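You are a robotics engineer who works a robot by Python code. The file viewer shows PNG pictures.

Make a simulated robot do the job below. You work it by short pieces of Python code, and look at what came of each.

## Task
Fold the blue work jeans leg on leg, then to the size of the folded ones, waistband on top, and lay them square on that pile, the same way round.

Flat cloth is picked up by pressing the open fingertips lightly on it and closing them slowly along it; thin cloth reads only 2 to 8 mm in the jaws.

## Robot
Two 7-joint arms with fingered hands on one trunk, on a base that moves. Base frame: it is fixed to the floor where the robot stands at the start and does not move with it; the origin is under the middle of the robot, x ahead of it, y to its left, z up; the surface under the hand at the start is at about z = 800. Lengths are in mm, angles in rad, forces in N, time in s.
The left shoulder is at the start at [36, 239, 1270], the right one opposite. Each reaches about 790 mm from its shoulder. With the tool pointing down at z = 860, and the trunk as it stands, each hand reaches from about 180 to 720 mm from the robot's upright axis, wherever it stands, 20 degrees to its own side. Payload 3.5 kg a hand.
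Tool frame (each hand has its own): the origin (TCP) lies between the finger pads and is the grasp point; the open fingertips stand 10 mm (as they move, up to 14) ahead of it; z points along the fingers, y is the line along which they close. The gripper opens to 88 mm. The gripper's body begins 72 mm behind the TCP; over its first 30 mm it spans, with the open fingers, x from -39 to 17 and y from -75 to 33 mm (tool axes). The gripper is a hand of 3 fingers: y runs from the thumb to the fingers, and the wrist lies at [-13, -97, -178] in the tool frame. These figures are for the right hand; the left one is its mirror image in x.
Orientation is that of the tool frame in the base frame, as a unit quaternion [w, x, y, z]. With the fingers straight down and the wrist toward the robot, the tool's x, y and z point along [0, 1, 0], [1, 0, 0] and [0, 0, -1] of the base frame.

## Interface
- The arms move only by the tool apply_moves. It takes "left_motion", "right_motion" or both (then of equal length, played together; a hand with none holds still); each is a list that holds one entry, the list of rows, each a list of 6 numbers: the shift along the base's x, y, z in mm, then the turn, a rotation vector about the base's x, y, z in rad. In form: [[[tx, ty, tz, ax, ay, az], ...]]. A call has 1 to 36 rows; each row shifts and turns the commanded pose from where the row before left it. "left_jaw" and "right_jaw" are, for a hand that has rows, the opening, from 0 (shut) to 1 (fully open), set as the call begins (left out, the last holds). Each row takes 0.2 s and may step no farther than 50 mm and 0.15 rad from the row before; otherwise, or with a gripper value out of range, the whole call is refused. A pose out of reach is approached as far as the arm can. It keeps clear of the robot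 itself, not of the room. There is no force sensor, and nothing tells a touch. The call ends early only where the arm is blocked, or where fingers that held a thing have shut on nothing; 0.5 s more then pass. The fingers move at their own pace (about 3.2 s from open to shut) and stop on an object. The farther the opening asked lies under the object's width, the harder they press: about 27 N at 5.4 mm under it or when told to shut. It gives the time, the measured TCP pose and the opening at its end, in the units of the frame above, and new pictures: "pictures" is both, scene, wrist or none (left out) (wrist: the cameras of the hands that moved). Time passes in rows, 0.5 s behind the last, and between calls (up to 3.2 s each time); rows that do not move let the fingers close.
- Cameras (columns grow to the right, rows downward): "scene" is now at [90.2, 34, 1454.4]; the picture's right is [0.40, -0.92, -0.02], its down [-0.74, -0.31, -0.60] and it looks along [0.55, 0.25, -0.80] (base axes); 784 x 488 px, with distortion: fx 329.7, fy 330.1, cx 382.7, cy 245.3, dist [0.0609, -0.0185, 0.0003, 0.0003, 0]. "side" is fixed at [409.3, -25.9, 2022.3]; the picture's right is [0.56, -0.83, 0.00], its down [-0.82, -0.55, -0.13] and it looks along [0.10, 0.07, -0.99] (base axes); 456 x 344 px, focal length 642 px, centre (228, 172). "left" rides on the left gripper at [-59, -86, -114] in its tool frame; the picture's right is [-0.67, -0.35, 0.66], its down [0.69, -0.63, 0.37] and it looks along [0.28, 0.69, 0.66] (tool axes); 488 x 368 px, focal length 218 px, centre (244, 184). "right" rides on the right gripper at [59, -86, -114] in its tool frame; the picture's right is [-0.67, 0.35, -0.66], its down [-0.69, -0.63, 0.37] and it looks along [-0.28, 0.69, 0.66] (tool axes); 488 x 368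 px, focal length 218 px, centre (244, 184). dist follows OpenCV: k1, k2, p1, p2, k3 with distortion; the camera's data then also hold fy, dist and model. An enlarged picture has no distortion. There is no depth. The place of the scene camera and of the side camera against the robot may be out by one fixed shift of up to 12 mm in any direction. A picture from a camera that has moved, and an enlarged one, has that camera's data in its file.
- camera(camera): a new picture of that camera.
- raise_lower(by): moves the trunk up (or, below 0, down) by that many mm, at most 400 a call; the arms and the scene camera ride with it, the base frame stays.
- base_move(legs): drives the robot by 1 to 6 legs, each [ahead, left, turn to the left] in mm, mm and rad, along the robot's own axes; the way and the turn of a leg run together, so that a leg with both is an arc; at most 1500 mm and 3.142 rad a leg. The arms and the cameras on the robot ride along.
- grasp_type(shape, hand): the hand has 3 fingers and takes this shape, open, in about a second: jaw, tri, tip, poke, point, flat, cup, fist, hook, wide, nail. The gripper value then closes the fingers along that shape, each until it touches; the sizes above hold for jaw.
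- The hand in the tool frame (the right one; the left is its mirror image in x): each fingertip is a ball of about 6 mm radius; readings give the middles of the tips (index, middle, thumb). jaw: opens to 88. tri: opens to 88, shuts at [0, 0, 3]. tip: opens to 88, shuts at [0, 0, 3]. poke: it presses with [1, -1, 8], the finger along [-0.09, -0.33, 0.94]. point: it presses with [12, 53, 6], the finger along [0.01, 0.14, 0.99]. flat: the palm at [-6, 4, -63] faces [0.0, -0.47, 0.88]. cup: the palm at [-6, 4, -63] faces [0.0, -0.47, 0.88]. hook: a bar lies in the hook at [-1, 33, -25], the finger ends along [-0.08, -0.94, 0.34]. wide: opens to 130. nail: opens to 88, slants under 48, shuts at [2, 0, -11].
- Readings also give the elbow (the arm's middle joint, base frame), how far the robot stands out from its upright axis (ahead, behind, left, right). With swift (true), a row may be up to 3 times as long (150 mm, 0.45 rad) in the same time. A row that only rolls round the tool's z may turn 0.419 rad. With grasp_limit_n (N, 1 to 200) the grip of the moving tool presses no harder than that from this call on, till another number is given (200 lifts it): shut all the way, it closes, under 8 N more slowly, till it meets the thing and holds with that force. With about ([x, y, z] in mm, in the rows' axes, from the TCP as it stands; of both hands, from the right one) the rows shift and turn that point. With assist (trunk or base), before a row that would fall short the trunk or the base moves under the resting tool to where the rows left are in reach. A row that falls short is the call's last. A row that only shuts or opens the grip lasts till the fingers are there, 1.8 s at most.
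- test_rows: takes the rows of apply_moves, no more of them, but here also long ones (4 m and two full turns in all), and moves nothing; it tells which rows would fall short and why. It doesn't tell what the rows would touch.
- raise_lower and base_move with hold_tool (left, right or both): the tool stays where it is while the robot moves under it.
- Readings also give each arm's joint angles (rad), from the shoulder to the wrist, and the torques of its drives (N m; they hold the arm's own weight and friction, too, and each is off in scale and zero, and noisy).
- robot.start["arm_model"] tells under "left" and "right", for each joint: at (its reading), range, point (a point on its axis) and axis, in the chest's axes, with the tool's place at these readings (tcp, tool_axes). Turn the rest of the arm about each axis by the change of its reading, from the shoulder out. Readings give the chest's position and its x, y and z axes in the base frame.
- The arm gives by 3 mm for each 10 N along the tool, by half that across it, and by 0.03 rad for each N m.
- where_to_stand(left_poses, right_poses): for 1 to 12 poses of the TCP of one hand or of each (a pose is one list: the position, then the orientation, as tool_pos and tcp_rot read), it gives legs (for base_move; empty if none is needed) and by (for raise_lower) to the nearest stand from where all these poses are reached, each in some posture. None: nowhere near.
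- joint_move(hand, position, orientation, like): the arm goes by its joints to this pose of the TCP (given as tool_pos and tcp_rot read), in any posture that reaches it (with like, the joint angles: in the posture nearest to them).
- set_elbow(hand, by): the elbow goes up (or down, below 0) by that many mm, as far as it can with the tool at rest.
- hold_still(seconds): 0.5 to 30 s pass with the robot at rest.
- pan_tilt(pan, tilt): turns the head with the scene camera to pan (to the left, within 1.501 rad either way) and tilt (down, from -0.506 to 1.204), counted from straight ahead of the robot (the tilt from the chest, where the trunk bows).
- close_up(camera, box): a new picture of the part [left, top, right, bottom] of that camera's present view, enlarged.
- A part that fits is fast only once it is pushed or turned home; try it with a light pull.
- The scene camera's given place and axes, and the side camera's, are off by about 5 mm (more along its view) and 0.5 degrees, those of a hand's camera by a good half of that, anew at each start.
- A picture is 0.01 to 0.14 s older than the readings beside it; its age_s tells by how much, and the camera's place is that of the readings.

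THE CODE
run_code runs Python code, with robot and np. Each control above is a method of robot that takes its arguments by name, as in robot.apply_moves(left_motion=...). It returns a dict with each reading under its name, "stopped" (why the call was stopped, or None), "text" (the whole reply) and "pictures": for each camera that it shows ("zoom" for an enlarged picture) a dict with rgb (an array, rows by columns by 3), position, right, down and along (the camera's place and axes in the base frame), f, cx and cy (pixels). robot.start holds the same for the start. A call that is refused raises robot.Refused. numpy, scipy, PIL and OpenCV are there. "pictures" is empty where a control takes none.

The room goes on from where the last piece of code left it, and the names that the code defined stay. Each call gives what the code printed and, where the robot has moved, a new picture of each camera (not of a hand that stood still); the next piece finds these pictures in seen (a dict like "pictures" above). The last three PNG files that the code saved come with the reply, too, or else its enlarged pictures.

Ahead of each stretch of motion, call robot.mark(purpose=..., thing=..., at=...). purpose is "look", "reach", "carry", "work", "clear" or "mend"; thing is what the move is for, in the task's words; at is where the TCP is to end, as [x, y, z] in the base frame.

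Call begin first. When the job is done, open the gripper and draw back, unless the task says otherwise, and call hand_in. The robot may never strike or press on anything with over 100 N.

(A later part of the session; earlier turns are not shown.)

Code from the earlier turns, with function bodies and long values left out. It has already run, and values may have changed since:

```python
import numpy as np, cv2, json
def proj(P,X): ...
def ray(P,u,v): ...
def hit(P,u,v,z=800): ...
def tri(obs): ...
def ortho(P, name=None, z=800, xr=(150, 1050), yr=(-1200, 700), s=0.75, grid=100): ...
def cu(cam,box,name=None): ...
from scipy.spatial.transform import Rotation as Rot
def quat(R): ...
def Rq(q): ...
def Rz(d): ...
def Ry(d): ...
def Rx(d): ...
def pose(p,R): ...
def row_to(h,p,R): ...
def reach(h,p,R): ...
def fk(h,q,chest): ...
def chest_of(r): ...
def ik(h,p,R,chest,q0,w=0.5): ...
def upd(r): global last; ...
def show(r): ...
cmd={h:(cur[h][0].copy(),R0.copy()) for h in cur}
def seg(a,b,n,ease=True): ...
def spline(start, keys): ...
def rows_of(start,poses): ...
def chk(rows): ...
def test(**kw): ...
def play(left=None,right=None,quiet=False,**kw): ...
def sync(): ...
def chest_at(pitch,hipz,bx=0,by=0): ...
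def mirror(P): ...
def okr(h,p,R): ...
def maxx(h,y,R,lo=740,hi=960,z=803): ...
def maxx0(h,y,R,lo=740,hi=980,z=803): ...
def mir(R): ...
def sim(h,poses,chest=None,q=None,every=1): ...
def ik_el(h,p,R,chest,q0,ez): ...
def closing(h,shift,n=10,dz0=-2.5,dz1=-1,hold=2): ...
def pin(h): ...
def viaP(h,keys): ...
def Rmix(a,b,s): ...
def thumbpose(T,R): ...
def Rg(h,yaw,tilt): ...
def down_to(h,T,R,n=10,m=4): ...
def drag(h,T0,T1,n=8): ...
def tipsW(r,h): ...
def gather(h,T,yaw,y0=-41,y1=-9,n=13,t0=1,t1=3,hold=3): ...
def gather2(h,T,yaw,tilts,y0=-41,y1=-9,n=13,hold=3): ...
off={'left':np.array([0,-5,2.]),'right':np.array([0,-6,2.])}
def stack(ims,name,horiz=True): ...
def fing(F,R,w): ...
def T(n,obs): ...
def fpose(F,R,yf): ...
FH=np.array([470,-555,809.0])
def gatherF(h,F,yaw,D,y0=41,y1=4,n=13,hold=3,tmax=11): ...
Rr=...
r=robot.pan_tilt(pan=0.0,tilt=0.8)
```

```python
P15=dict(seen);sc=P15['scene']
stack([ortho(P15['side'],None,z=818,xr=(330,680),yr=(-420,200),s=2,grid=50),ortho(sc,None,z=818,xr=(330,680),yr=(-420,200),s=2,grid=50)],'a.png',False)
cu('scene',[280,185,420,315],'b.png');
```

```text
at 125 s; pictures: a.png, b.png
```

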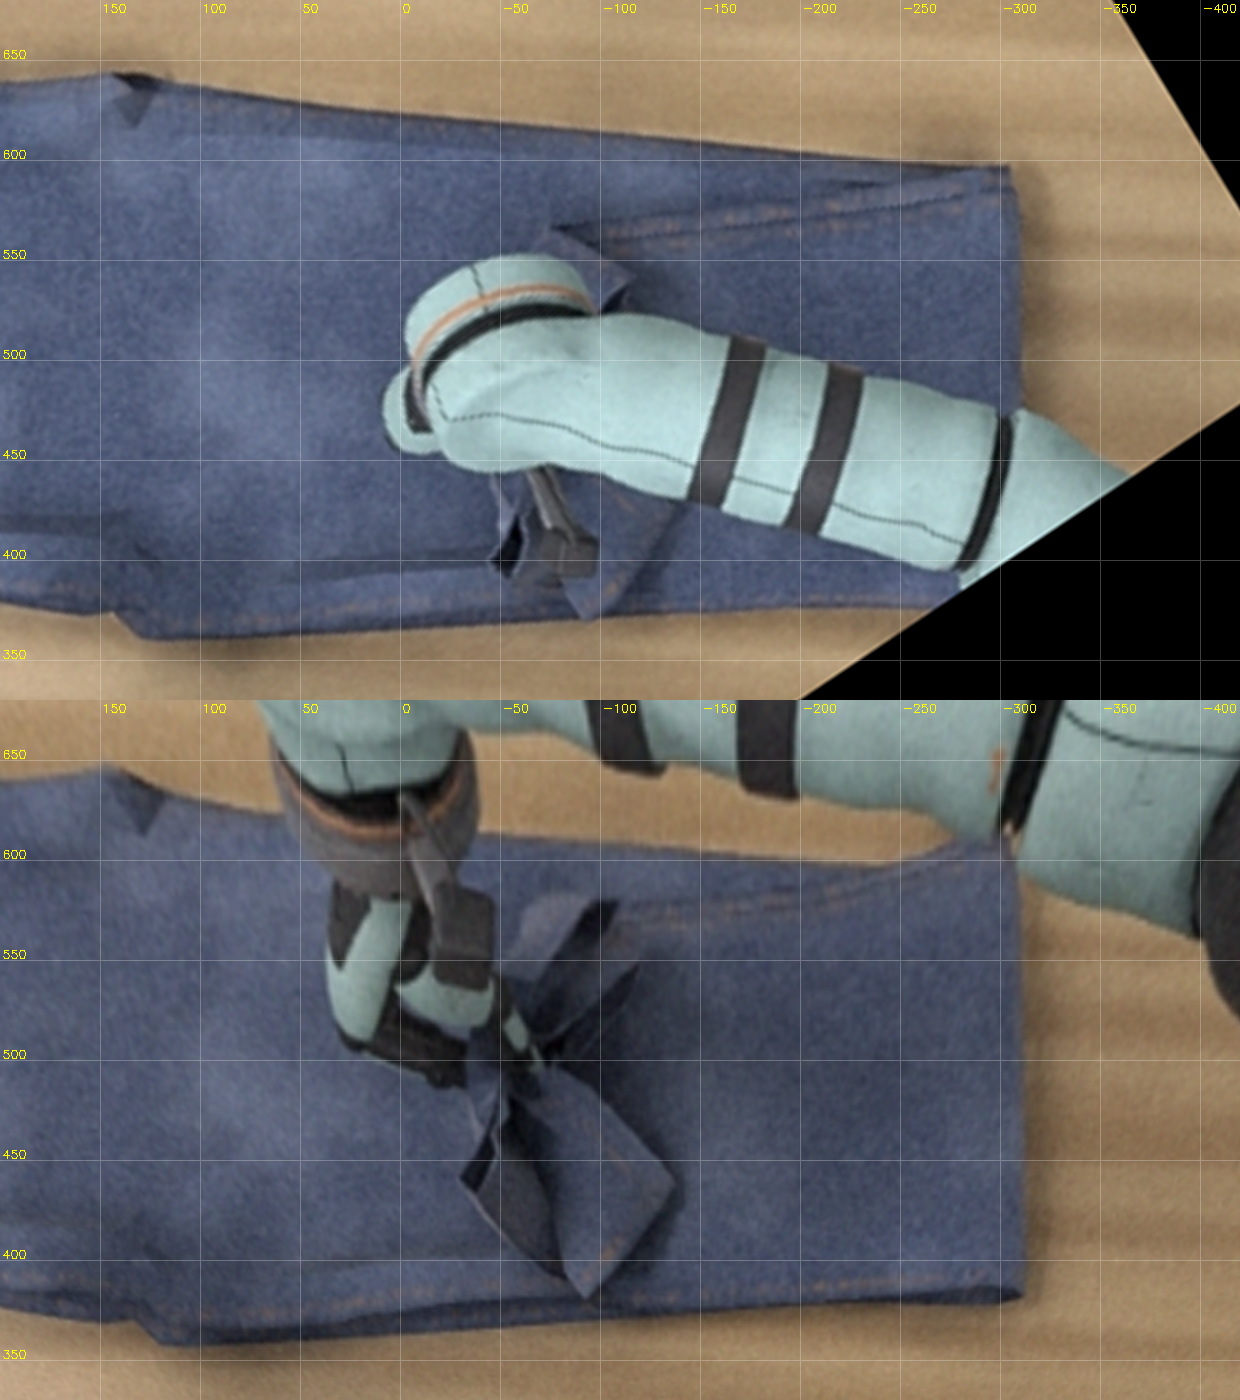

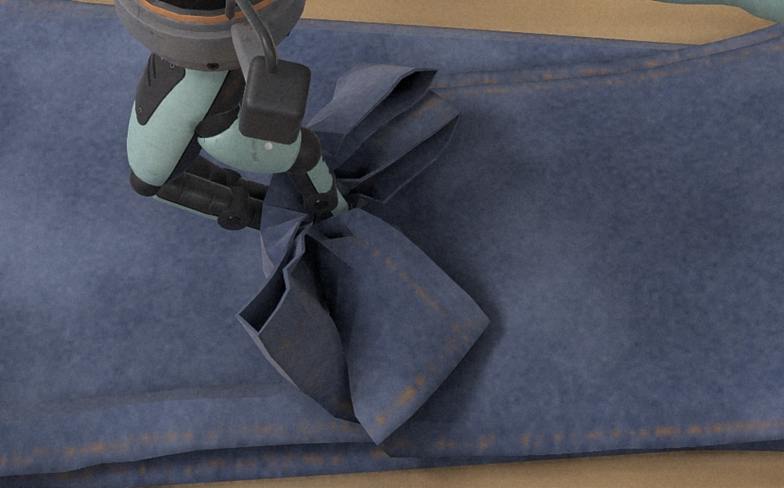

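```python
def thumbpath(h,T0,keys,w0=14,rate=2.75,wmax=41):
    s=spline((T0,cmd[h][1]),keys);out=[]
    for i,(T,R) in enumerate(s):
        y=min(wmax,max(w0,7+rate*(i+1)));out.append((T-R@np.array([0,-y,2.3]),R))
    return out
T0=cmd['right'][0]+cmd['right'][1]@np.array([0,-14,2.3]);print(T0)
Rr=thumbpath('right',T0,[(3,[470,-72,845],Rg('right',-90,-26)),(9,[470,-92,826],Rg('right',-90,0)),(11,[470,-80,821],Rg('right',-90,6)),(17,[470,10,820],Rg('right',-90,8)),(19,[470,25,840],Rg('right',-90,8)),(22,[470,10,900],Rg('right',-85,8))])
test(right=Rr);sim('right',Rr,every=5)
robot.mark(purpose="clear",thing="hems of the blue work jeans",at=[float(v) for v in Rr[-1][0]])
r=play(right=Rr,right_jaw=1.0)
cu('scene',[230,170,530,360],'a.png');
```

```text
[470.         -70.04230485 846.60621778]
{'right_motion': (26.0, 0.076, 22)}
every row is in reach
right fingertips at the last pose, as now bent (base frame): [[469.0, 49.0, 906.0], [483.0, 49.0, 904.0], [473.0, 35.0, 904.0]]
right 0 [470. -57. 842.] e 0.0 0.0 elb [ 379. -324. 1061.] wr [ 483.  -57. 1044.] [ 1.59  0.2  -1.25  1.2   1.91 -1.67  0.23]
right 5 [470. -59. 834.] e 0.0 0.0 elb [ 376. -380. 1025.] wr [ 483. -114. 1029.] [ 1.42  0.34 -1.14  1.4   1.77 -1.44  0.11]
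right 10 [470. -43. 827.] e 0.0 0.0 elb [ 352. -413.  974.] wr [ 483. -158.  994.] [ 1.21  0.38 -0.99  1.48  1.68 -1.17 -0.14]
right 15 [470.  38. 828.] e 0.0 0.0 elb [ 353. -338.  980.] wr [483. -81. 991.] [ 1.3   0.15 -1.    1.22  1.63 -1.11 -0.17]
right 20 [472.  60. 884.] e 0.0 0.0 elb [ 365. -324. 1013.] wr [ 478.  -61. 1046.] [ 1.41  0.14 -0.98  1.24  1.63 -1.15  0.  ]
right 21 [474.  50. 908.] e 0.0 0.0 elb [ 371. -335. 1025.] wr [ 476.  -71. 1071.] [ 1.44  0.18 -0.97  1.31  1.63 -1.18  0.09]
right err [1.2 0.6 0.7] rot [-0.005 -0.     0.009] w 86.8
t 129.4 stopped None base [-0.7, -149.2, -0.003] chest [28.1, -149.2, 1110.4] [ 0.982  0.    -0.188] travel [-190.0, 265.0] out [530.0, 230.0, 600.0, 300.0]
left [343.5, 213.5, 885.9] z [-0.14  0.02 -0.99] y [ 0.98 -0.17 -0.14] w 52.8 elb [50.0, 373.0, 1199.0] q [1.759, 2.138, -1.977, 2.484, 1.349, -0.834, 0.925] tq [2.59, 1.07, 4.42, -0.55, -0.2, 0.24, 0.12]
right [474.7, 50.7, 908.7] z [ 0.01  0.13 -0.99] y [0.08 0.99 0.13] w 86.8 elb [371.0, -335.0, 1027.0] q [1.449, 0.182, -0.97, 1.307, 1.642, -1.19, 0.093] tq [13.06, 1.3, 7.15, 1.63, 0.17, 0.43, 0.01]
>> right joints allow a turn about the tool's z of: [1.92, -0.873]
at 129 s; pictures: scene, right, side, a.png
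```

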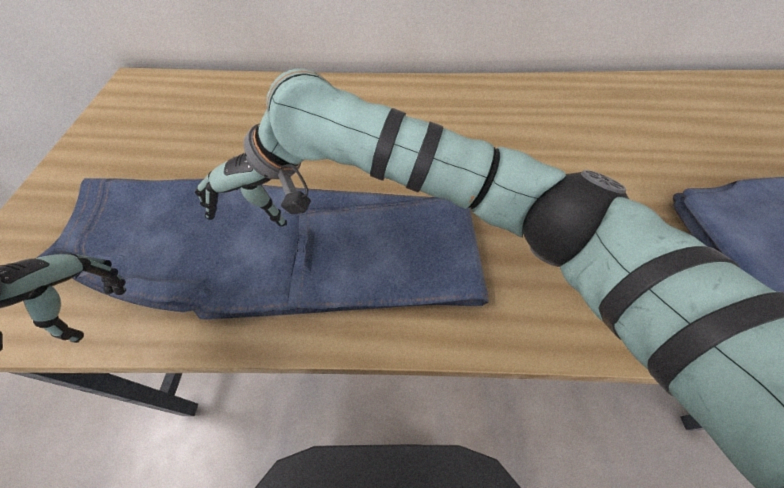

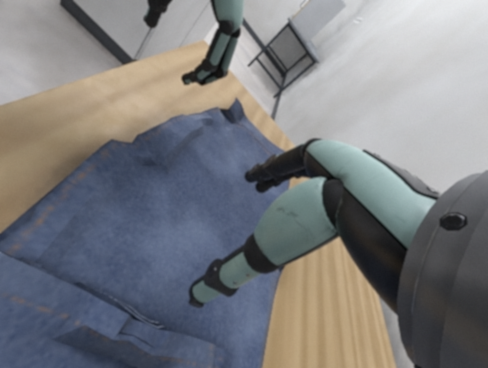

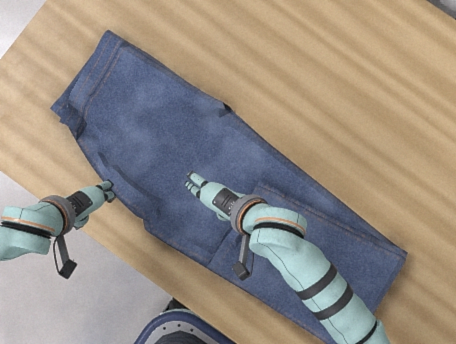

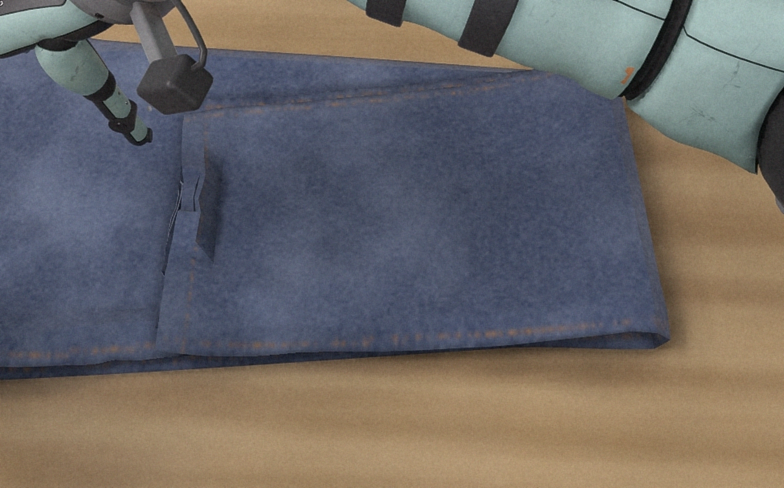

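```python
P16=dict(seen);sc=P16['scene']
stack([ortho(P16['side'],None,z=815,xr=(330,680),yr=(-350,450),s=1.8,grid=50),ortho(sc,None,z=815,xr=(330,680),yr=(-350,450),s=1.8,grid=50)],'a.png',False)
stack([cu('side',[35,20,155,150])['rgb'],cu('right',[170,80,310,200])['rgb']],'b.png')
Rw=Rg('left',-90,4)
for y in (385,335,305,275):
    print(y,reach('left',[545,y,812],Rw)[:230])
print(robot.where_to_stand(left_poses=[pose([545,385,812],Rw),pose([545,-240,850],Rg('left',-90,-30)),pose([545,-330,835],Rg('left',-90,8))])['text'])
```

```text
385 left hand would fall short: row 1 (row 1: joint 5 at its end (1 is at the shoulder); short by 34.0 mm and 0.175 rad; the last pose is in reach with the trunk moved by -100.0 mm; with assist the robot looks for a place from which t
335 left hand would fall short: row 1 (row 1: joint 5 at its end (1 is at the shoulder); short by 11.0 mm and 0.07 rad; the last pose is in reach with the trunk moved by -150.0 mm; with assist the robot looks for a place from which th
305 every row is in reach
275 every row is in reach
legs: [[0.0, 150.0, 0.0], [0.0, 0.0, -0.524]]
by: -100.0
at 129 s; pictures: scene, side, a.png, b.png
```

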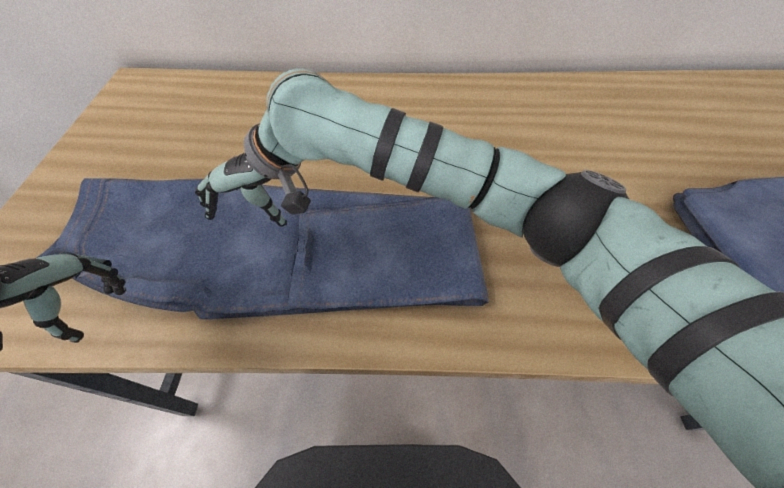

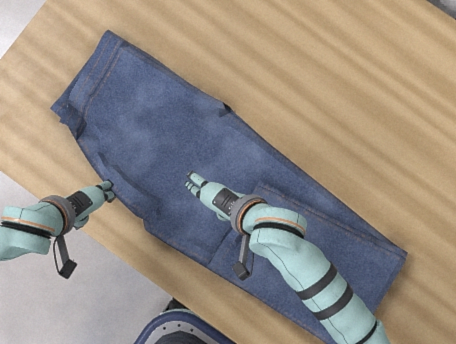

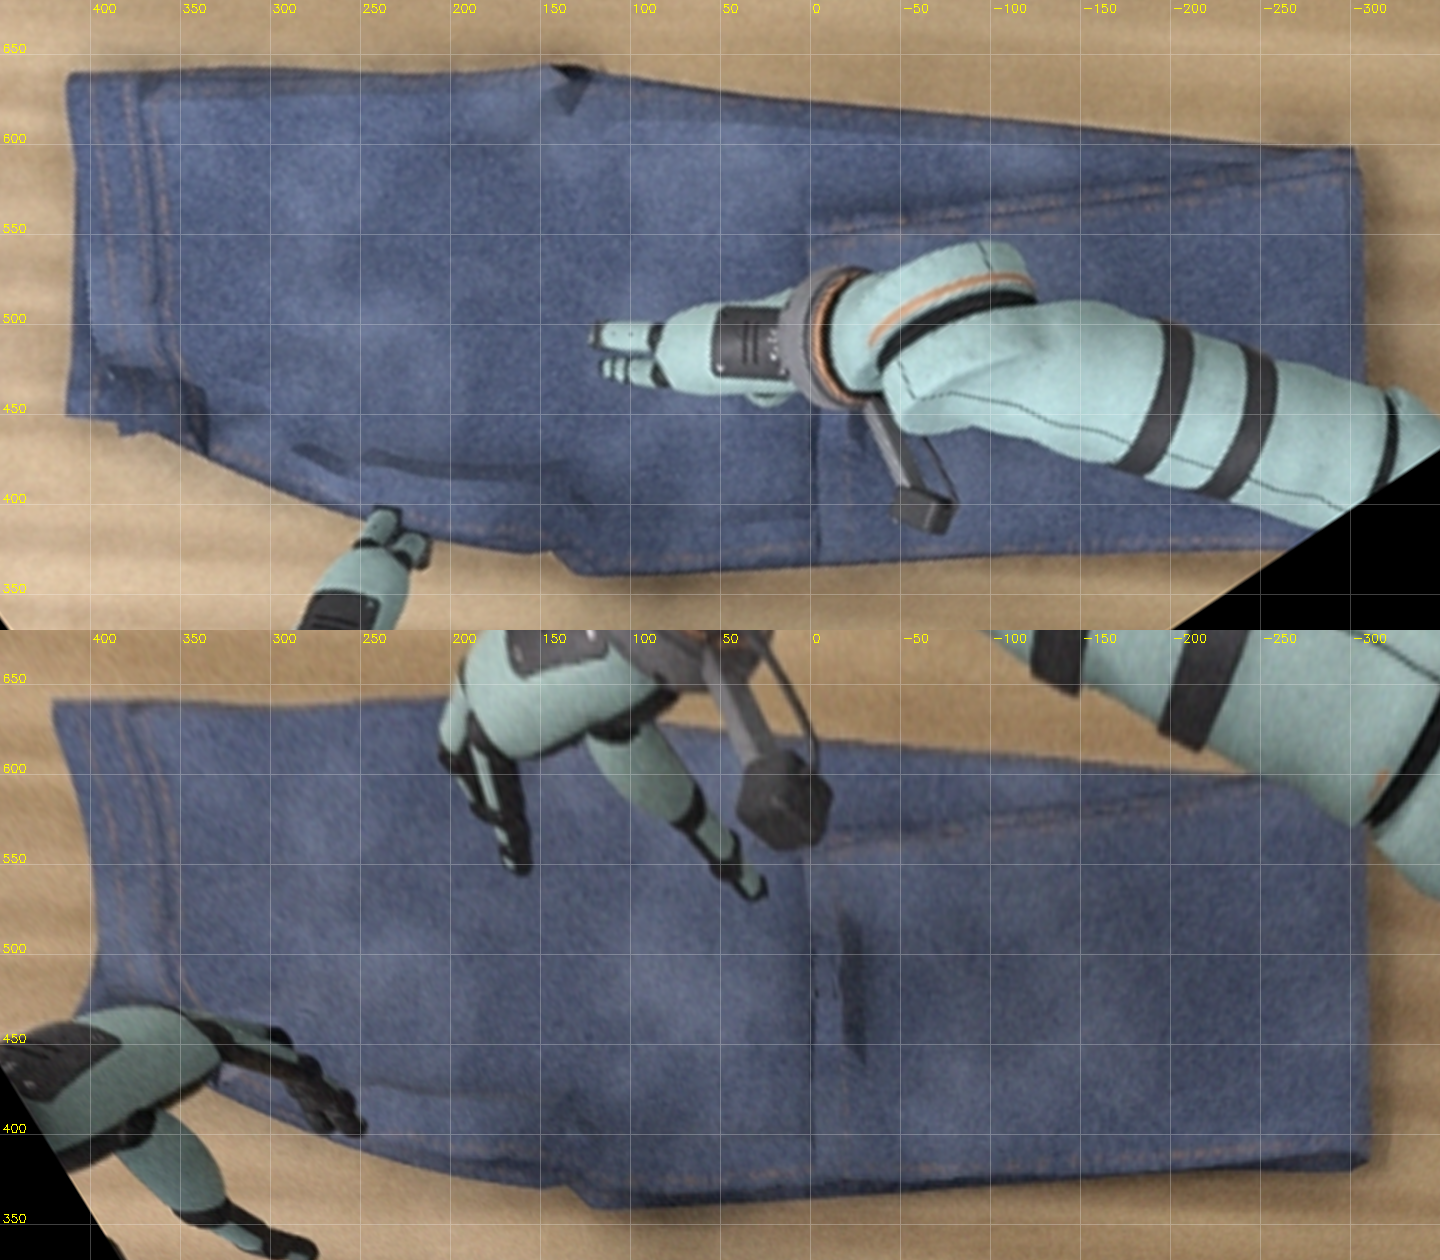

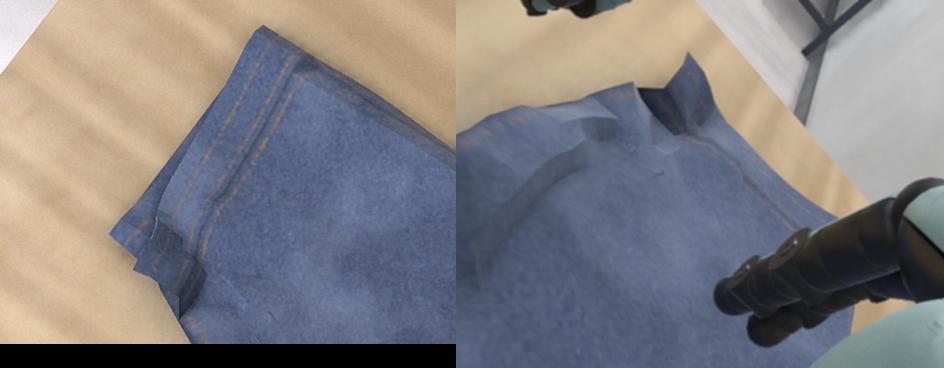

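```python
RL=Rg('left',-15,-8)
L=spline(cmd['left'],[(5,fing([470,320,885],RL,32.5),RL),(8,fing([500,366,835],RL,32.5),RL),(9,fing([496,368,815],RL,32.5),RL),(10,fing([484,370,812],RL,32.5),RL),(13,fing([440,378,814],RL,32.5),RL),(15,fing([420,382,826],RL,32.5),RL),(19,np.array([470,380,890.]),Rg('left',-35,0))])
Rr=spline(cmd['right'],[(6,np.array([478,-130,940.]),Rg('right',-80,5)),(19,np.array([490,-540,930.]),Rg('right',-60,5))])
test(left=L,right=Rr);q=sim('left',L,every=3);qr=sim('right',Rr,every=6)
ch=(np.array([77,-150,997.]),Rot.from_euler('y',0.35).as_matrix())
W=[L[-1]]*3+seg(L[-1],([545,380,812],Rg('left',-90,4)),10)
W+=spline(W[-1],[(8,np.array([545,270,940.]),Rg('left',-90,0)),(16,np.array([545,40,1030.]),Rg('left',-90,-12)),(24,np.array([545,-170,930.]),Rg('left',-90,-24)),(28,np.array([545,-240,850.]),Rg('left',-90,-30)),(34,np.array([545,-280,835.]),Rg('left',-90,5)),(38,np.array([545,-370,835.]),Rg('left',-90,8))])
sim('left',W,chest=ch,q=q,every=4);
```

```text
{'left_motion': (40.0, 0.094, 19), 'right_motion': (32.6, 0.027, 19)}
every row is in reach
left fingertips at the last pose, as now bent (base frame): [[495.0, 357.0, 887.0], [502.0, 369.0, 887.0], [443.0, 399.0, 887.0]]
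right fingertips at the last pose, as now bent (base frame): [[511.0, -495.0, 931.0], [524.0, -500.0, 930.0], [466.0, -583.0, 925.0]]
left 0 [367. 240. 889.] e 0.0 0.0 elb [  63.  376. 1198.] wr [ 300.  265. 1079.] [ 1.77  2.1  -1.97  2.34  1.49 -0.79  0.74]
left 3 [425. 309. 893.] e 0.0 0.0 elb [  99.  377. 1199.] wr [ 359.  338. 1082.] [ 1.79  1.98 -1.99  1.97  1.9  -0.73  0.21]
left 6 [464. 365. 864.] e 0.0 0.0 elb [ 148.  373. 1192.] wr [ 399.  396. 1054.] [ 1.69  1.81 -2.02  1.63  2.26 -0.64 -0.24]
left 9 [453. 378. 820.] e 0.0 0.0 elb [ 159.  373. 1180.] wr [ 388.  409. 1009.] [ 1.54  1.76 -2.01  1.58  2.38 -0.5  -0.45]
left 12 [409. 386. 822.] e 0.0 0.0 elb [ 121.  378. 1189.] wr [ 344.  417. 1011.] [ 1.53  1.89 -2.03  1.69  2.36 -0.48 -0.5 ]
left 15 [394. 390. 843.] e 0.0 0.0 elb [  96.  378. 1195.] wr [ 326.  429. 1030.] [ 1.56  1.98 -2.03  1.72  2.5  -0.56 -0.7 ]
left 18 [470. 380. 890.] e 0.1 0.0 elb [ 144.  376. 1183.] wr [ 398.  446. 1068.] [ 1.37  1.82 -1.67  1.45  2.83 -0.87 -0.96]
right 0 [474.  21. 915.] e 0.0 0.0 elb [ 375. -363. 1025.] wr [ 475.  -99. 1079.] [ 1.42  0.28 -0.97  1.42  1.65 -1.21  0.15]
right 6 [ 479. -161.  940.] e 0.0 0.0 elb [ 345. -523. 1039.] wr [ 469. -273. 1109.] [ 1.26  0.79 -0.85  1.85  1.84 -1.31  0.2 ]
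right 12 [ 484. -348.  938.] e 0.0 0.0 elb [ 240. -640. 1060.] wr [ 456. -457. 1107.] [ 0.93  1.25 -0.58  1.94  2.1  -1.27 -0.1 ]
right 18 [ 490. -540.  930.] e 0.0 0.0 elb [ 160. -679. 1090.] wr [ 445. -643. 1099.] [ 0.55  1.5  -0.31  1.61  2.46 -1.33 -0.57]
left 0 [470. 380. 890.] e 0.0 0.0 elb [ 124.  367. 1104.] wr [ 398.  446. 1068.] [ 1.48  2.13 -1.37  1.6   2.82 -1.17 -0.68]
left 4 [481. 380. 878.] e 0.0 0.0 elb [ 145.  374. 1083.] wr [ 419.  457. 1055.] [ 1.86  2.04 -1.71  1.49  2.83 -1.3  -0.77]
left 8 [517. 380. 841.] e 0.1 0.0 elb [229. 374. 987.] wr [ 493.  483. 1015.] [ 0.82  1.55 -0.31  1.04  2.83 -1.97 -0.8 ]
left 12 [545. 380. 812.] e 0.0 0.0 elb [327. 318. 964.] wr [558. 489. 983.] [ 1.27  1.21 -0.31  0.48  2.83 -2.71 -0.77]
left 16 [545. 337. 881.] e 5.9 0.07 elb [292. 343. 962.] wr [ 549.  432. 1055.] [ 1.1   1.31 -0.15  0.99  2.83 -2.55 -0.5 ]
left 20 [545. 270. 940.] e 8.0 0.09 elb [289. 347. 984.] wr [ 544.  357. 1115.] [ 1.17  1.38 -0.22  1.27  2.83 -2.37 -0.33]
left 24 [545. 164. 998.] e 5.2 0.05 elb [ 320.  324. 1032.] wr [ 549.  237. 1182.] [ 1.55  1.37 -0.55  1.46  2.83 -2.24 -0.1 ]
left 28 [ 545.   40. 1030.] e 0.0 0.0 elb [ 374.  259. 1072.] wr [ 558.   98. 1224.] [ 1.9   1.15 -0.82  1.47  2.8  -2.22  0.16]
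left 32 [545. -72. 996.] e 0.0 0.0 elb [ 417.  182. 1069.] wr [ 558.  -35. 1195.] [ 1.97  0.86 -0.92  1.47  2.59 -2.12  0.31]
left 36 [ 545. -170.  930.] e 0.0 0.0 elb [ 438.   93. 1045.] wr [ 558. -154. 1132.] [ 1.98  0.55 -1.02  1.33  2.37 -2.04  0.35]
left 40 [ 545. -240.  850.] e 0.0 0.0 elb [ 432.   10. 1010.] wr [ 558. -245. 1052.] [ 1.95  0.26 -1.11  1.07  2.18 -1.97  0.3 ]
left 44 [ 545. -265.  837.] e 0.0 0.0 elb [436.  61. 952.] wr [ 558. -189. 1025.] [ 1.72  0.36 -0.92  1.31  1.95 -1.62  0.14]
left 48 [ 545. -316.  835.] e 0.0 0.0 elb [428.  44. 921.] wr [ 558. -199. 1001.] [ 1.63  0.27 -0.83  1.27  1.82 -1.41 -0.  ]
left 50 [ 545. -370.  835.] e 0.0 0.0 elb [419.  -6. 932.] wr [ 558. -249.  998.] [ 1.7   0.11 -0.82  1.06  1.78 -1.34 -0.08]
at 129 s; pictures: scene, side
```

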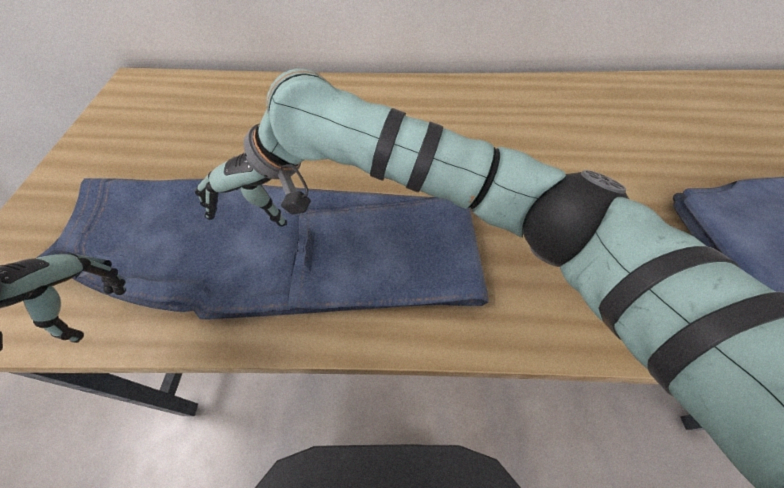

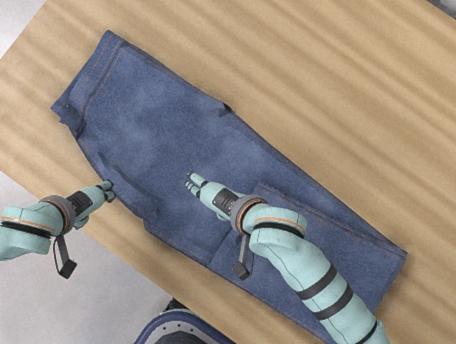

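```python
def chest_h(by,bx,byy):
    xs=[-320,-220,-150,0];cx=np.interp(by,xs,[117,60.6,28,-16]);cz=np.interp(by,xs,[909.5,1034.7,1110.7,1264.4]);pt=np.interp(by,xs,[.496,.294,.188,.04])
    return np.array([cx+bx,byy,cz]),Rot.from_euler('y',pt).as_matrix()
def simq(h,poses,chest,q):
    E=[];Z=[];Q=[]
    for p,R in poses:
        q,e1,e2=ik(h,np.array(p),R,chest,q,2.0);E.append(e1);Z.append(fk(h,q,chest)[2][3][2]);Q.append(q)
    return np.array(E),np.array(Z),np.array(Q)
for by,bx,byy in [(-150,40,-60),(-150,40,-90),(-200,30,-60),(-200,30,-100),(-230,0,-60),(-230,0,-100)]:
    E,Z,Q=simq('left',W[::2],chest_h(by,bx,byy),q);print(by,bx,byy,E.round().astype(int).tolist(),Z.min().round(),Q[:,4].max().round(2),Q[:,3].min().round(2))
```

```text
-150 40 -60 [0, 0, 0, 0, 0, 0, 0, 0, 0, 0, 0, 0, 0, 0, 0, 0, 0, 0, 0, 0, 7, 1, 9, 15, 4, 15] 1058.0 2.83 0.06
-150 40 -90 [0, 0, 0, 0, 0, 0, 0, 0, 0, 0, 0, 0, 0, 0, 0, 0, 0, 0, 0, 0, 0, 0, 0, 0, 0, 3] 1032.0 2.83 0.2
-200 30 -60 [0, 0, 0, 0, 0, 0, 0, 0, 0, 0, 0, 0, 0, 0, 0, 0, 0, 0, 0, 0, 0, 0, 0, 0, 0, 4] 1007.0 2.83 0.2
-200 30 -100 [0, 0, 0, 3, 0, 0, 0, 0, 0, 0, 0, 0, 0, 0, 0, 0, 0, 0, 0, 0, 0, 0, 0, 0, 0, 0] 976.0 2.83 0.73
-230 0 -60 [0, 0, 0, 0, 0, 0, 0, 0, 0, 0, 0, 0, 0, 0, 0, 0, 0, 0, 0, 0, 5, 4, 13, 20, 10, 7] 989.0 2.83 0.06
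-230 0 -100 [0, 0, 0, 3, 0, 0, 0, 0, 0, 0, 0, 0, 0, 0, 0, 0, 0, 0, 0, 0, 0, 0, 0, 0, 0, 0] 944.0 2.83 0.62
at 129 s; pictures: none, as the robot has not moved
```

```python
print('cover',hit(sc,383,446,895).round())
L=spline(cmd['left'],[(6,fing([470,320,885],RL,32.5),RL),(9,fing([500,366,835],RL,32.5),RL),(10,fing([496,368,815],RL,32.5),RL),(11,fing([484,370,812],RL,32.5),RL),(14,fing([440,378,814],RL,32.5),RL),(16,fing([420,382,826],RL,32.5),RL),(21,np.array([445,335,880.]),Rg('left',-38,0))])
Rr=spline(cmd['right'],[(6,np.array([474,-130,940.]),Rg('right',-80,5)),(21,np.array([455,-570,930.]),Rg('right',-60,5))])
test(left=L,right=Rr)
robot.mark(purpose="work",thing="curled corner of the waistband",at=[float(v) for v in L[-1][0]])
r=play(L,Rr)
stack([cu('side',[35,20,155,150])['rgb'],cu('scene',[10,160,210,310])['rgb']],'b.png')
```

```text
cover [ 194. -150.  895.]
{'left_motion': (31.4, 0.085, 21), 'right_motion': (31.1, 0.023, 21)}
every row is in reach
left fingertips at the last pose, as now bent (base frame): [[468.0, 311.0, 877.0], [476.0, 322.0, 877.0], [419.0, 355.0, 877.0]]
right fingertips at the last pose, as now bent (base frame): [[475.0, -526.0, 931.0], [489.0, -531.0, 930.0], [431.0, -613.0, 925.0]]
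left err [ 0.4  0.1 -0.2] rot [0.002 0.005 0.004] w 54.1
right err [ 1.6  0.5 -0.5] rot [-0.001 -0.002  0.009] w 86.8
t 134.7 stopped None base [-0.7, -149.2, -0.003] chest [27.5, -150.9, 1111.2] [ 0.982  0.    -0.186] travel [-190.0, 265.0] out [500.0, 230.0, 610.0, 600.0]
left [445.4, 335.1, 879.8] z [-0.01  0.   -1.  ] y [ 0.79 -0.61 -0.01] w 54.1 elb [123.0, 374.0, 1196.0] q [1.635, 1.888, -1.962, 1.679, 2.721, -0.735, -0.951] tq [4.41, 4.1, 5.51, -1.74, 0.18, 0.21, 0.16]
right [456.6, -569.5, 929.5] z [ 0.04  0.08 -1.  ] y [0.49 0.87 0.09] w 86.8 elb [123.0, -689.0, 1112.0] q [0.283, 1.602, -0.127, 1.646, 2.585, -1.302, -0.705] tq [5.07, 9.95, 8.43, -0.26, 0.4, 0.36, 0.01]
>> left joints allow a turn about the tool's z of: [0.175, -0.349]
>> right joints allow a turn about the tool's z of: [0.698, -0.698]
at 135 s; pictures: scene, right, left, side, b.png
```

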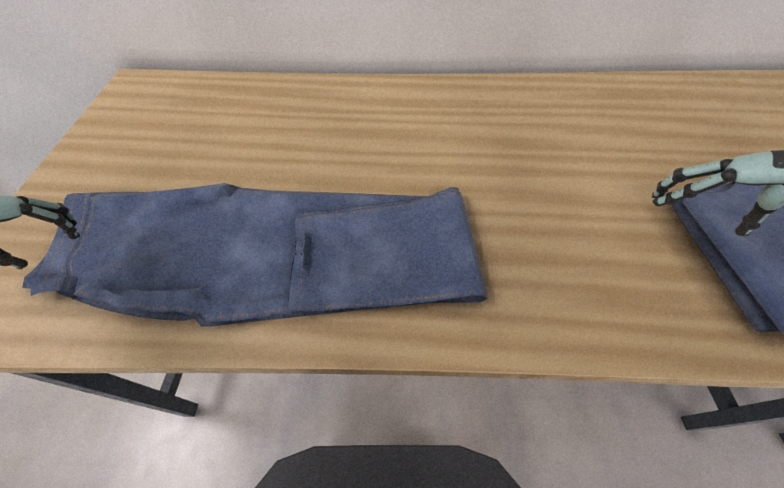

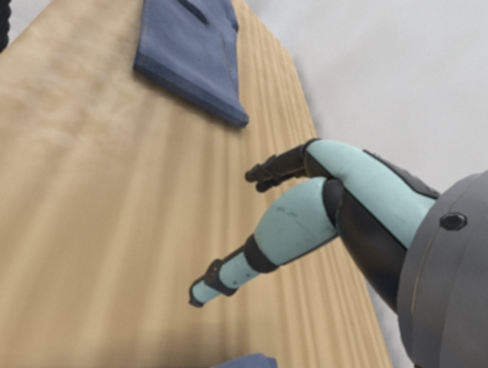

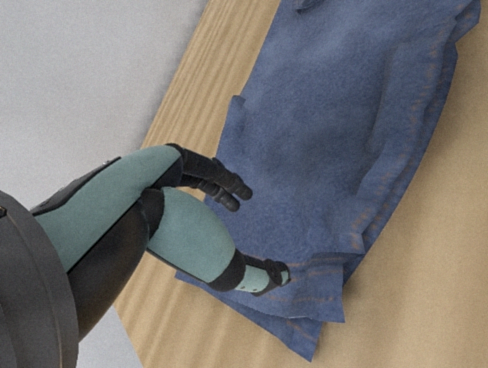

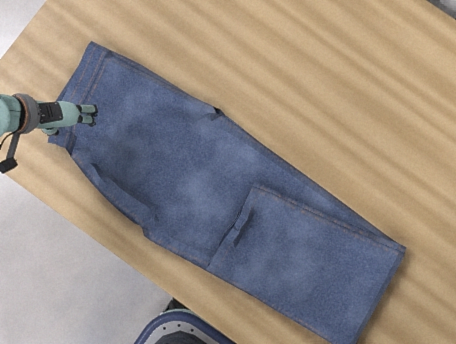

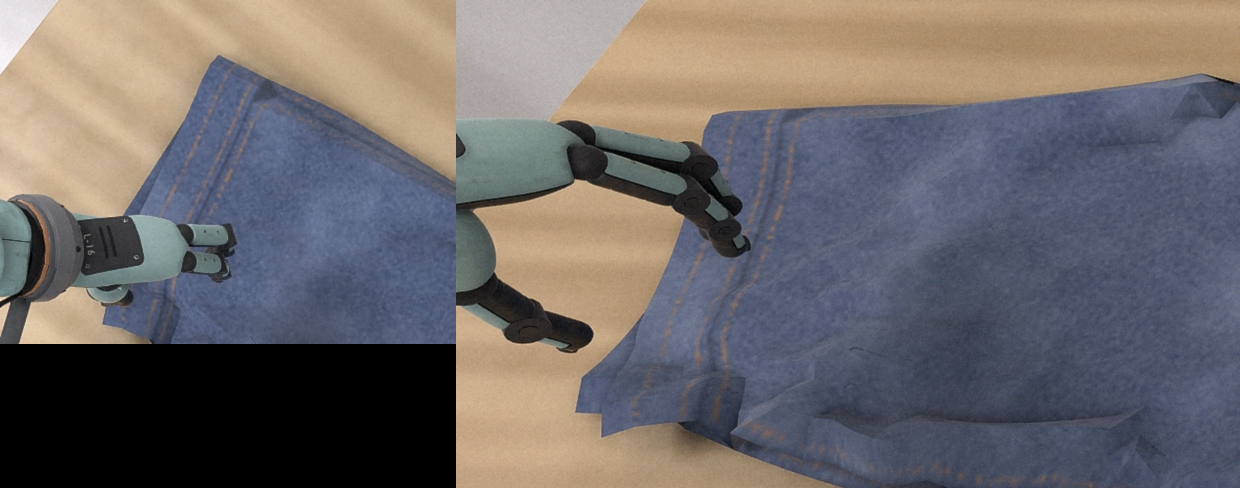

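```python
P17=dict(seen);sc=P17['scene']
stack([ortho(P17['side'],None,z=815,xr=(310,680),yr=(-350,450),s=1.8,grid=50),ortho(sc,None,z=815,xr=(310,680),yr=(-350,450),s=1.8,grid=50)],'a.png',False)
robot.mark(purpose="reach",thing="waistband of the blue work jeans",at=[480,400,880])
r=robot.base_move(legs=[[35,65,0]]);upd(r);show(r);sync()
```

```text
t 136.3 stopped None base [33.5, -85.7, -0.001] chest [62.5, -86.3, 1111.2] [ 0.982  0.    -0.186] travel [-190.0, 264.0] out [500.0, 250.0, 620.0, 600.0]
left [480.0, 399.8, 879.3] z [-0. -0. -1.] y [ 0.79 -0.61 -0.  ] w 54.1 elb [158.0, 438.0, 1196.0] q [1.634, 1.89, -1.962, 1.679, 2.728, -0.731, -0.962] tq [4.52, 4.03, 5.33, -1.64, 0.08, 0.27, 0.13]
right [490.7, -504.8, 930.2] z [ 0.04  0.08 -1.  ] y [0.49 0.87 0.09] w 86.8 elb [157.0, -625.0, 1113.0] q [0.276, 1.606, -0.12, 1.649, 2.588, -1.299, -0.707] tq [5.36, 10.2, 8.52, -0.35, 0.38, 0.42, -0.02]
at 136 s; pictures: scene, right, left, side, a.png
```

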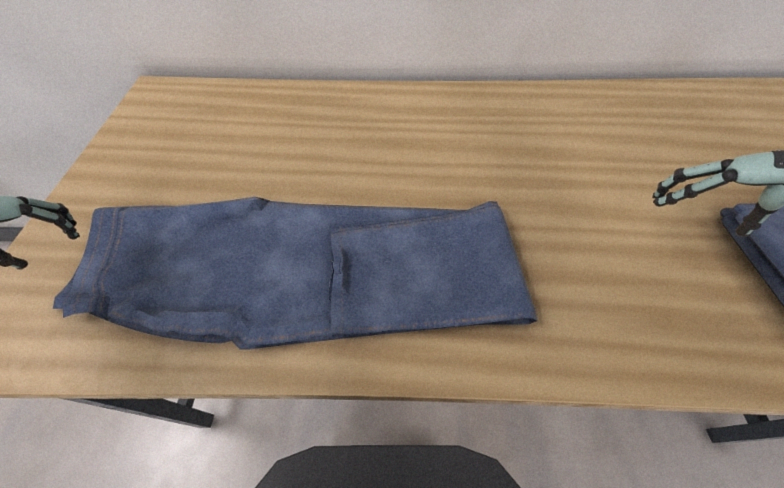

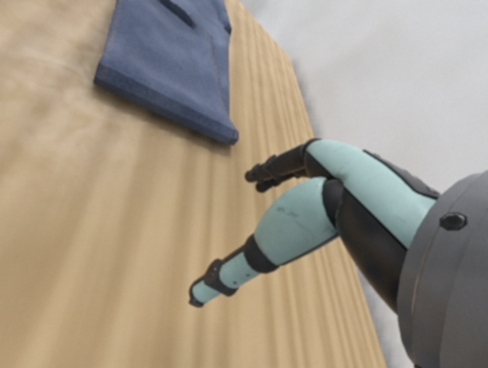

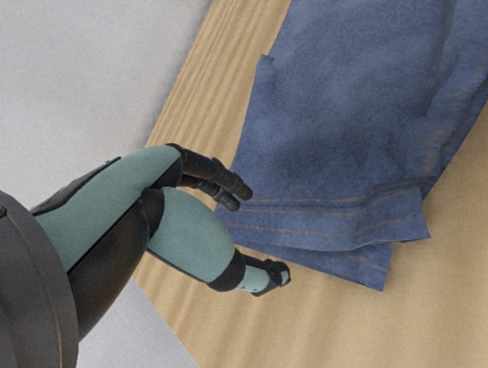

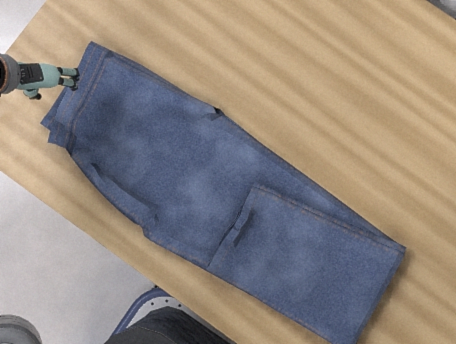

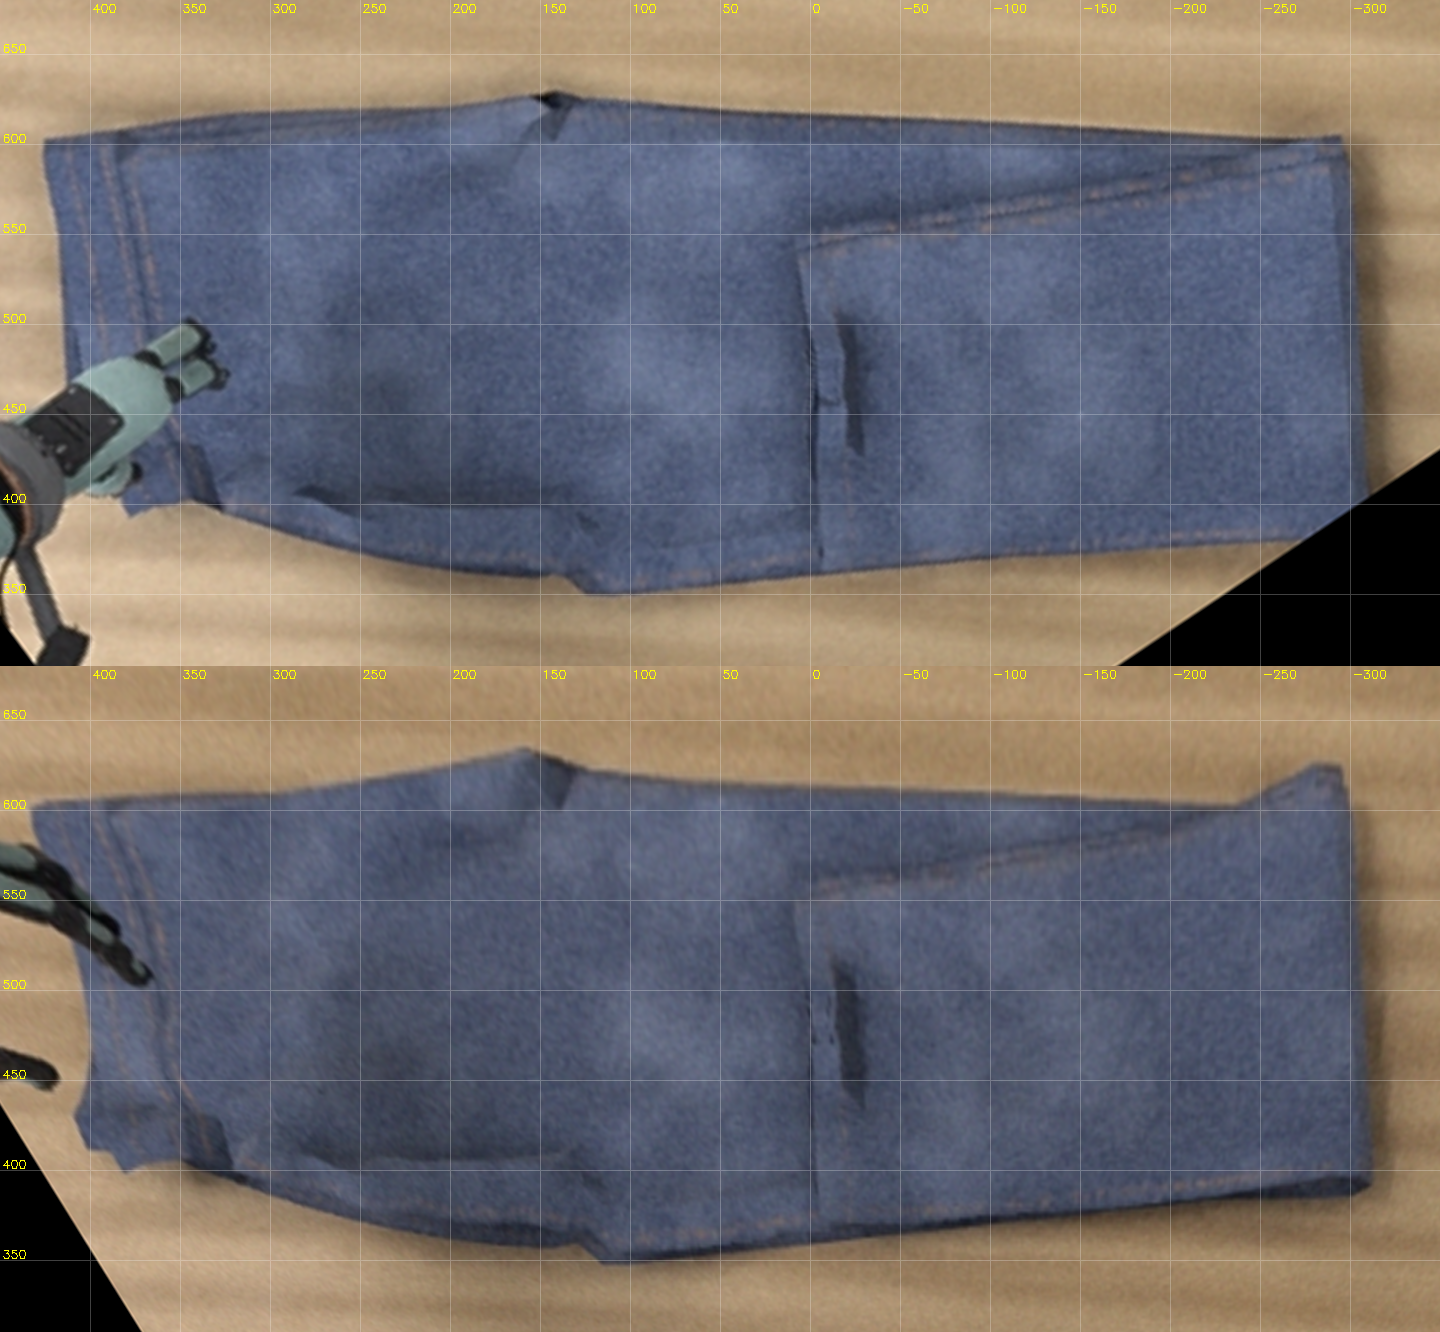

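```python
L=spline(cmd['left'],[(8,np.array([507,386,850.]),Rg('left',-86,0))])
test(left=L);sim('left',L,every=4)
robot.mark(purpose="reach",thing="waistband of the blue work jeans",at=[507,386,850])
r=play(left=L,left_jaw=0.85)
P18={'left':robot.camera(camera='left')['pictures']['left']}
ortho(P18['left'],'a.png',z=803,xr=(380,630),yr=(260,470),s=3.5,grid=20);
cu('left',[150,150,450,368],'b.png');
```

```text
{'left_motion': (5.3, 0.105, 8)}
every row is in reach
left fingertips at the last pose, as now bent (base frame): [[505.0, 353.0, 846.0], [519.0, 353.0, 847.0], [505.0, 418.0, 847.0]]
left 0 [483. 398. 876.] e 0.0 0.0 elb [ 173.  438. 1192.] wr [ 423.  474. 1054.] [ 1.58  1.84 -1.93  1.61  2.83 -0.81 -1.09]
left 4 [497. 391. 861.] e 0.0 0.0 elb [ 204.  440. 1132.] wr [ 472.  486. 1039.] [ 0.9   1.64 -1.07  1.36  2.83 -1.29 -1.18]
left 7 [507. 386. 850.] e 0.0 0.0 elb [ 240.  428. 1099.] wr [ 513.  484. 1028.] [ 0.94  1.46 -0.99  1.16  2.83 -1.65 -1.26]
left err [ 0.   0.  -0.6] rot [-0.002 -0.    -0.006] w 75.9
t 138.3 stopped None base [33.4, -86.0, -0.001] chest [62.9, -87.1, 1111.5] [ 0.982  0.    -0.187] travel [-190.0, 264.0] out [530.0, 250.0, 620.0, 600.0]
left [507.0, 386.0, 849.4] z [ 0. -0. -1.] y [ 0.06 -1.    0.  ] w 75.9 elb [239.0, 427.0, 1106.0] q [0.977, 1.484, -1.058, 1.164, 2.866, -1.635, -1.286] tq [6.85, 12.0, 5.01, -0.93, 0.25, 0.21, 0.15]
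right [491.2, -505.7, 929.9] z [ 0.04  0.08 -1.  ] y [0.49 0.87 0.09] w 86.8 elb [157.0, -625.0, 1114.0] q [0.278, 1.607, -0.124, 1.649, 2.588, -1.297, -0.709] tq [5.08, 9.64, 8.45, -0.25, 0.36, 0.43, -0.04]
>> left joints allow a turn about the tool's z of: [0.698, -1.047]
at 138 s; pictures: scene, left, side, a.png, b.png
```

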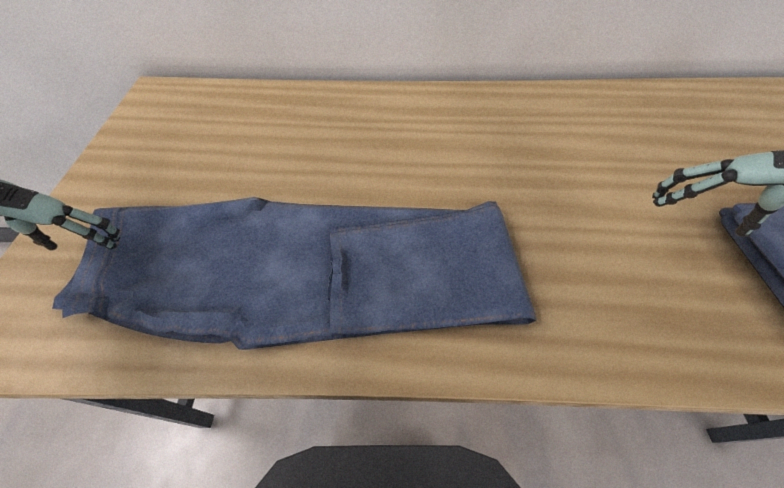

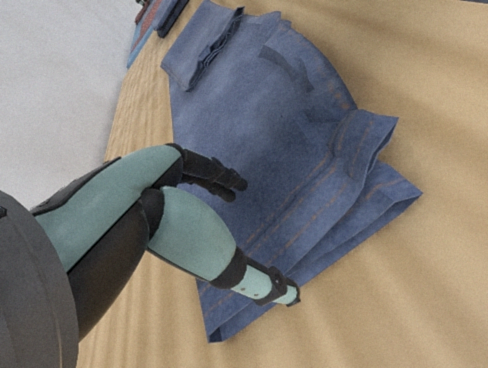

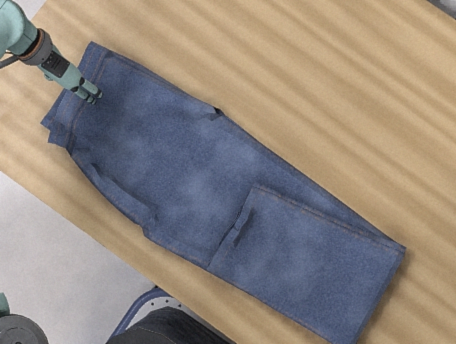

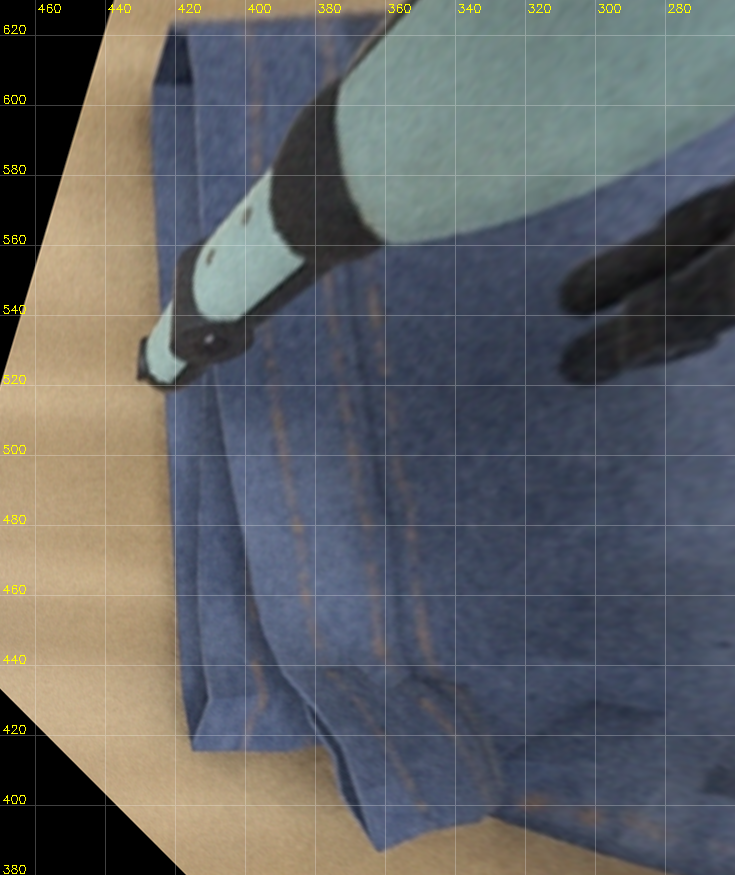

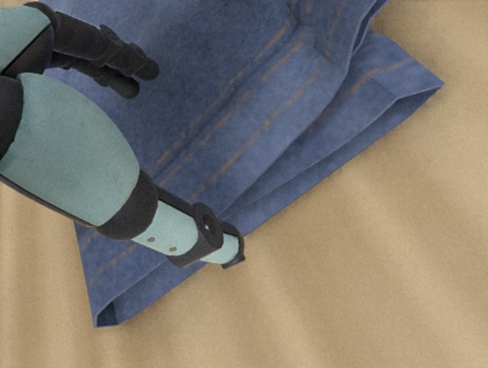

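```python
FW=np.array([512,347,810.3]);R=Rg('left',-86,4.0)
b=fpose(FW,R,44)
L=seg(cmd['left'],b,5)
test(left=L)
robot.mark(purpose="reach",thing="waistband of the blue work jeans",at=[float(v) for v in b[0]])
r=play(left=L);print(r['left_fingertips'],tipsW(r,'left').tolist())
cu('left',[190,160,400,330],'b.png');
```

```text
{'left_motion': (9.8, 0.017, 5)}
every row is in reach
left fingertips at the last pose, as now bent (base frame): [[507.0, 347.0, 810.0], [521.0, 347.0, 811.0], [506.0, 434.0, 805.0]]
left err [ 0.1 -1.1  1.2] rot [-0.002  0.002 -0.002] w 75.9
t 139.7 stopped None base [33.4, -86.0, -0.001] chest [62.0, -87.5, 1111.4] [ 0.982  0.    -0.186] travel [-190.0, 264.0] out [530.0, 250.0, 640.0, 610.0]
left [509.0, 389.9, 811.9] z [ 0.   -0.07 -1.  ] y [ 0.07 -1.    0.07] w 75.9 elb [250.0, 419.0, 1068.0] q [0.883, 1.36, -0.953, 0.995, 2.883, -1.71, -1.346] tq [5.97, 11.07, 3.79, -1.08, -0.17, 0.07, 0.21]
right [490.5, -506.0, 930.0] z [ 0.04  0.08 -1.  ] y [0.49 0.87 0.09] w 86.8 elb [157.0, -625.0, 1113.0] q [0.278, 1.607, -0.124, 1.649, 2.588, -1.297, -0.709] tq [5.74, 9.35, 7.85, -0.73, 0.27, 0.22, 0.05]
>> left joints allow a turn about the tool's z of: [2.793, -1.222]
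[[-5.1, 44.2, 4.0], [8.9, 44.2, 3.5], [0.1, -43.4, 2.4]] [[506.9, 345.3, 811.1], [520.9, 346.3, 811.6], [506.2, 432.9, 806.4]]
at 140 s; pictures: scene, left, side, b.png
```

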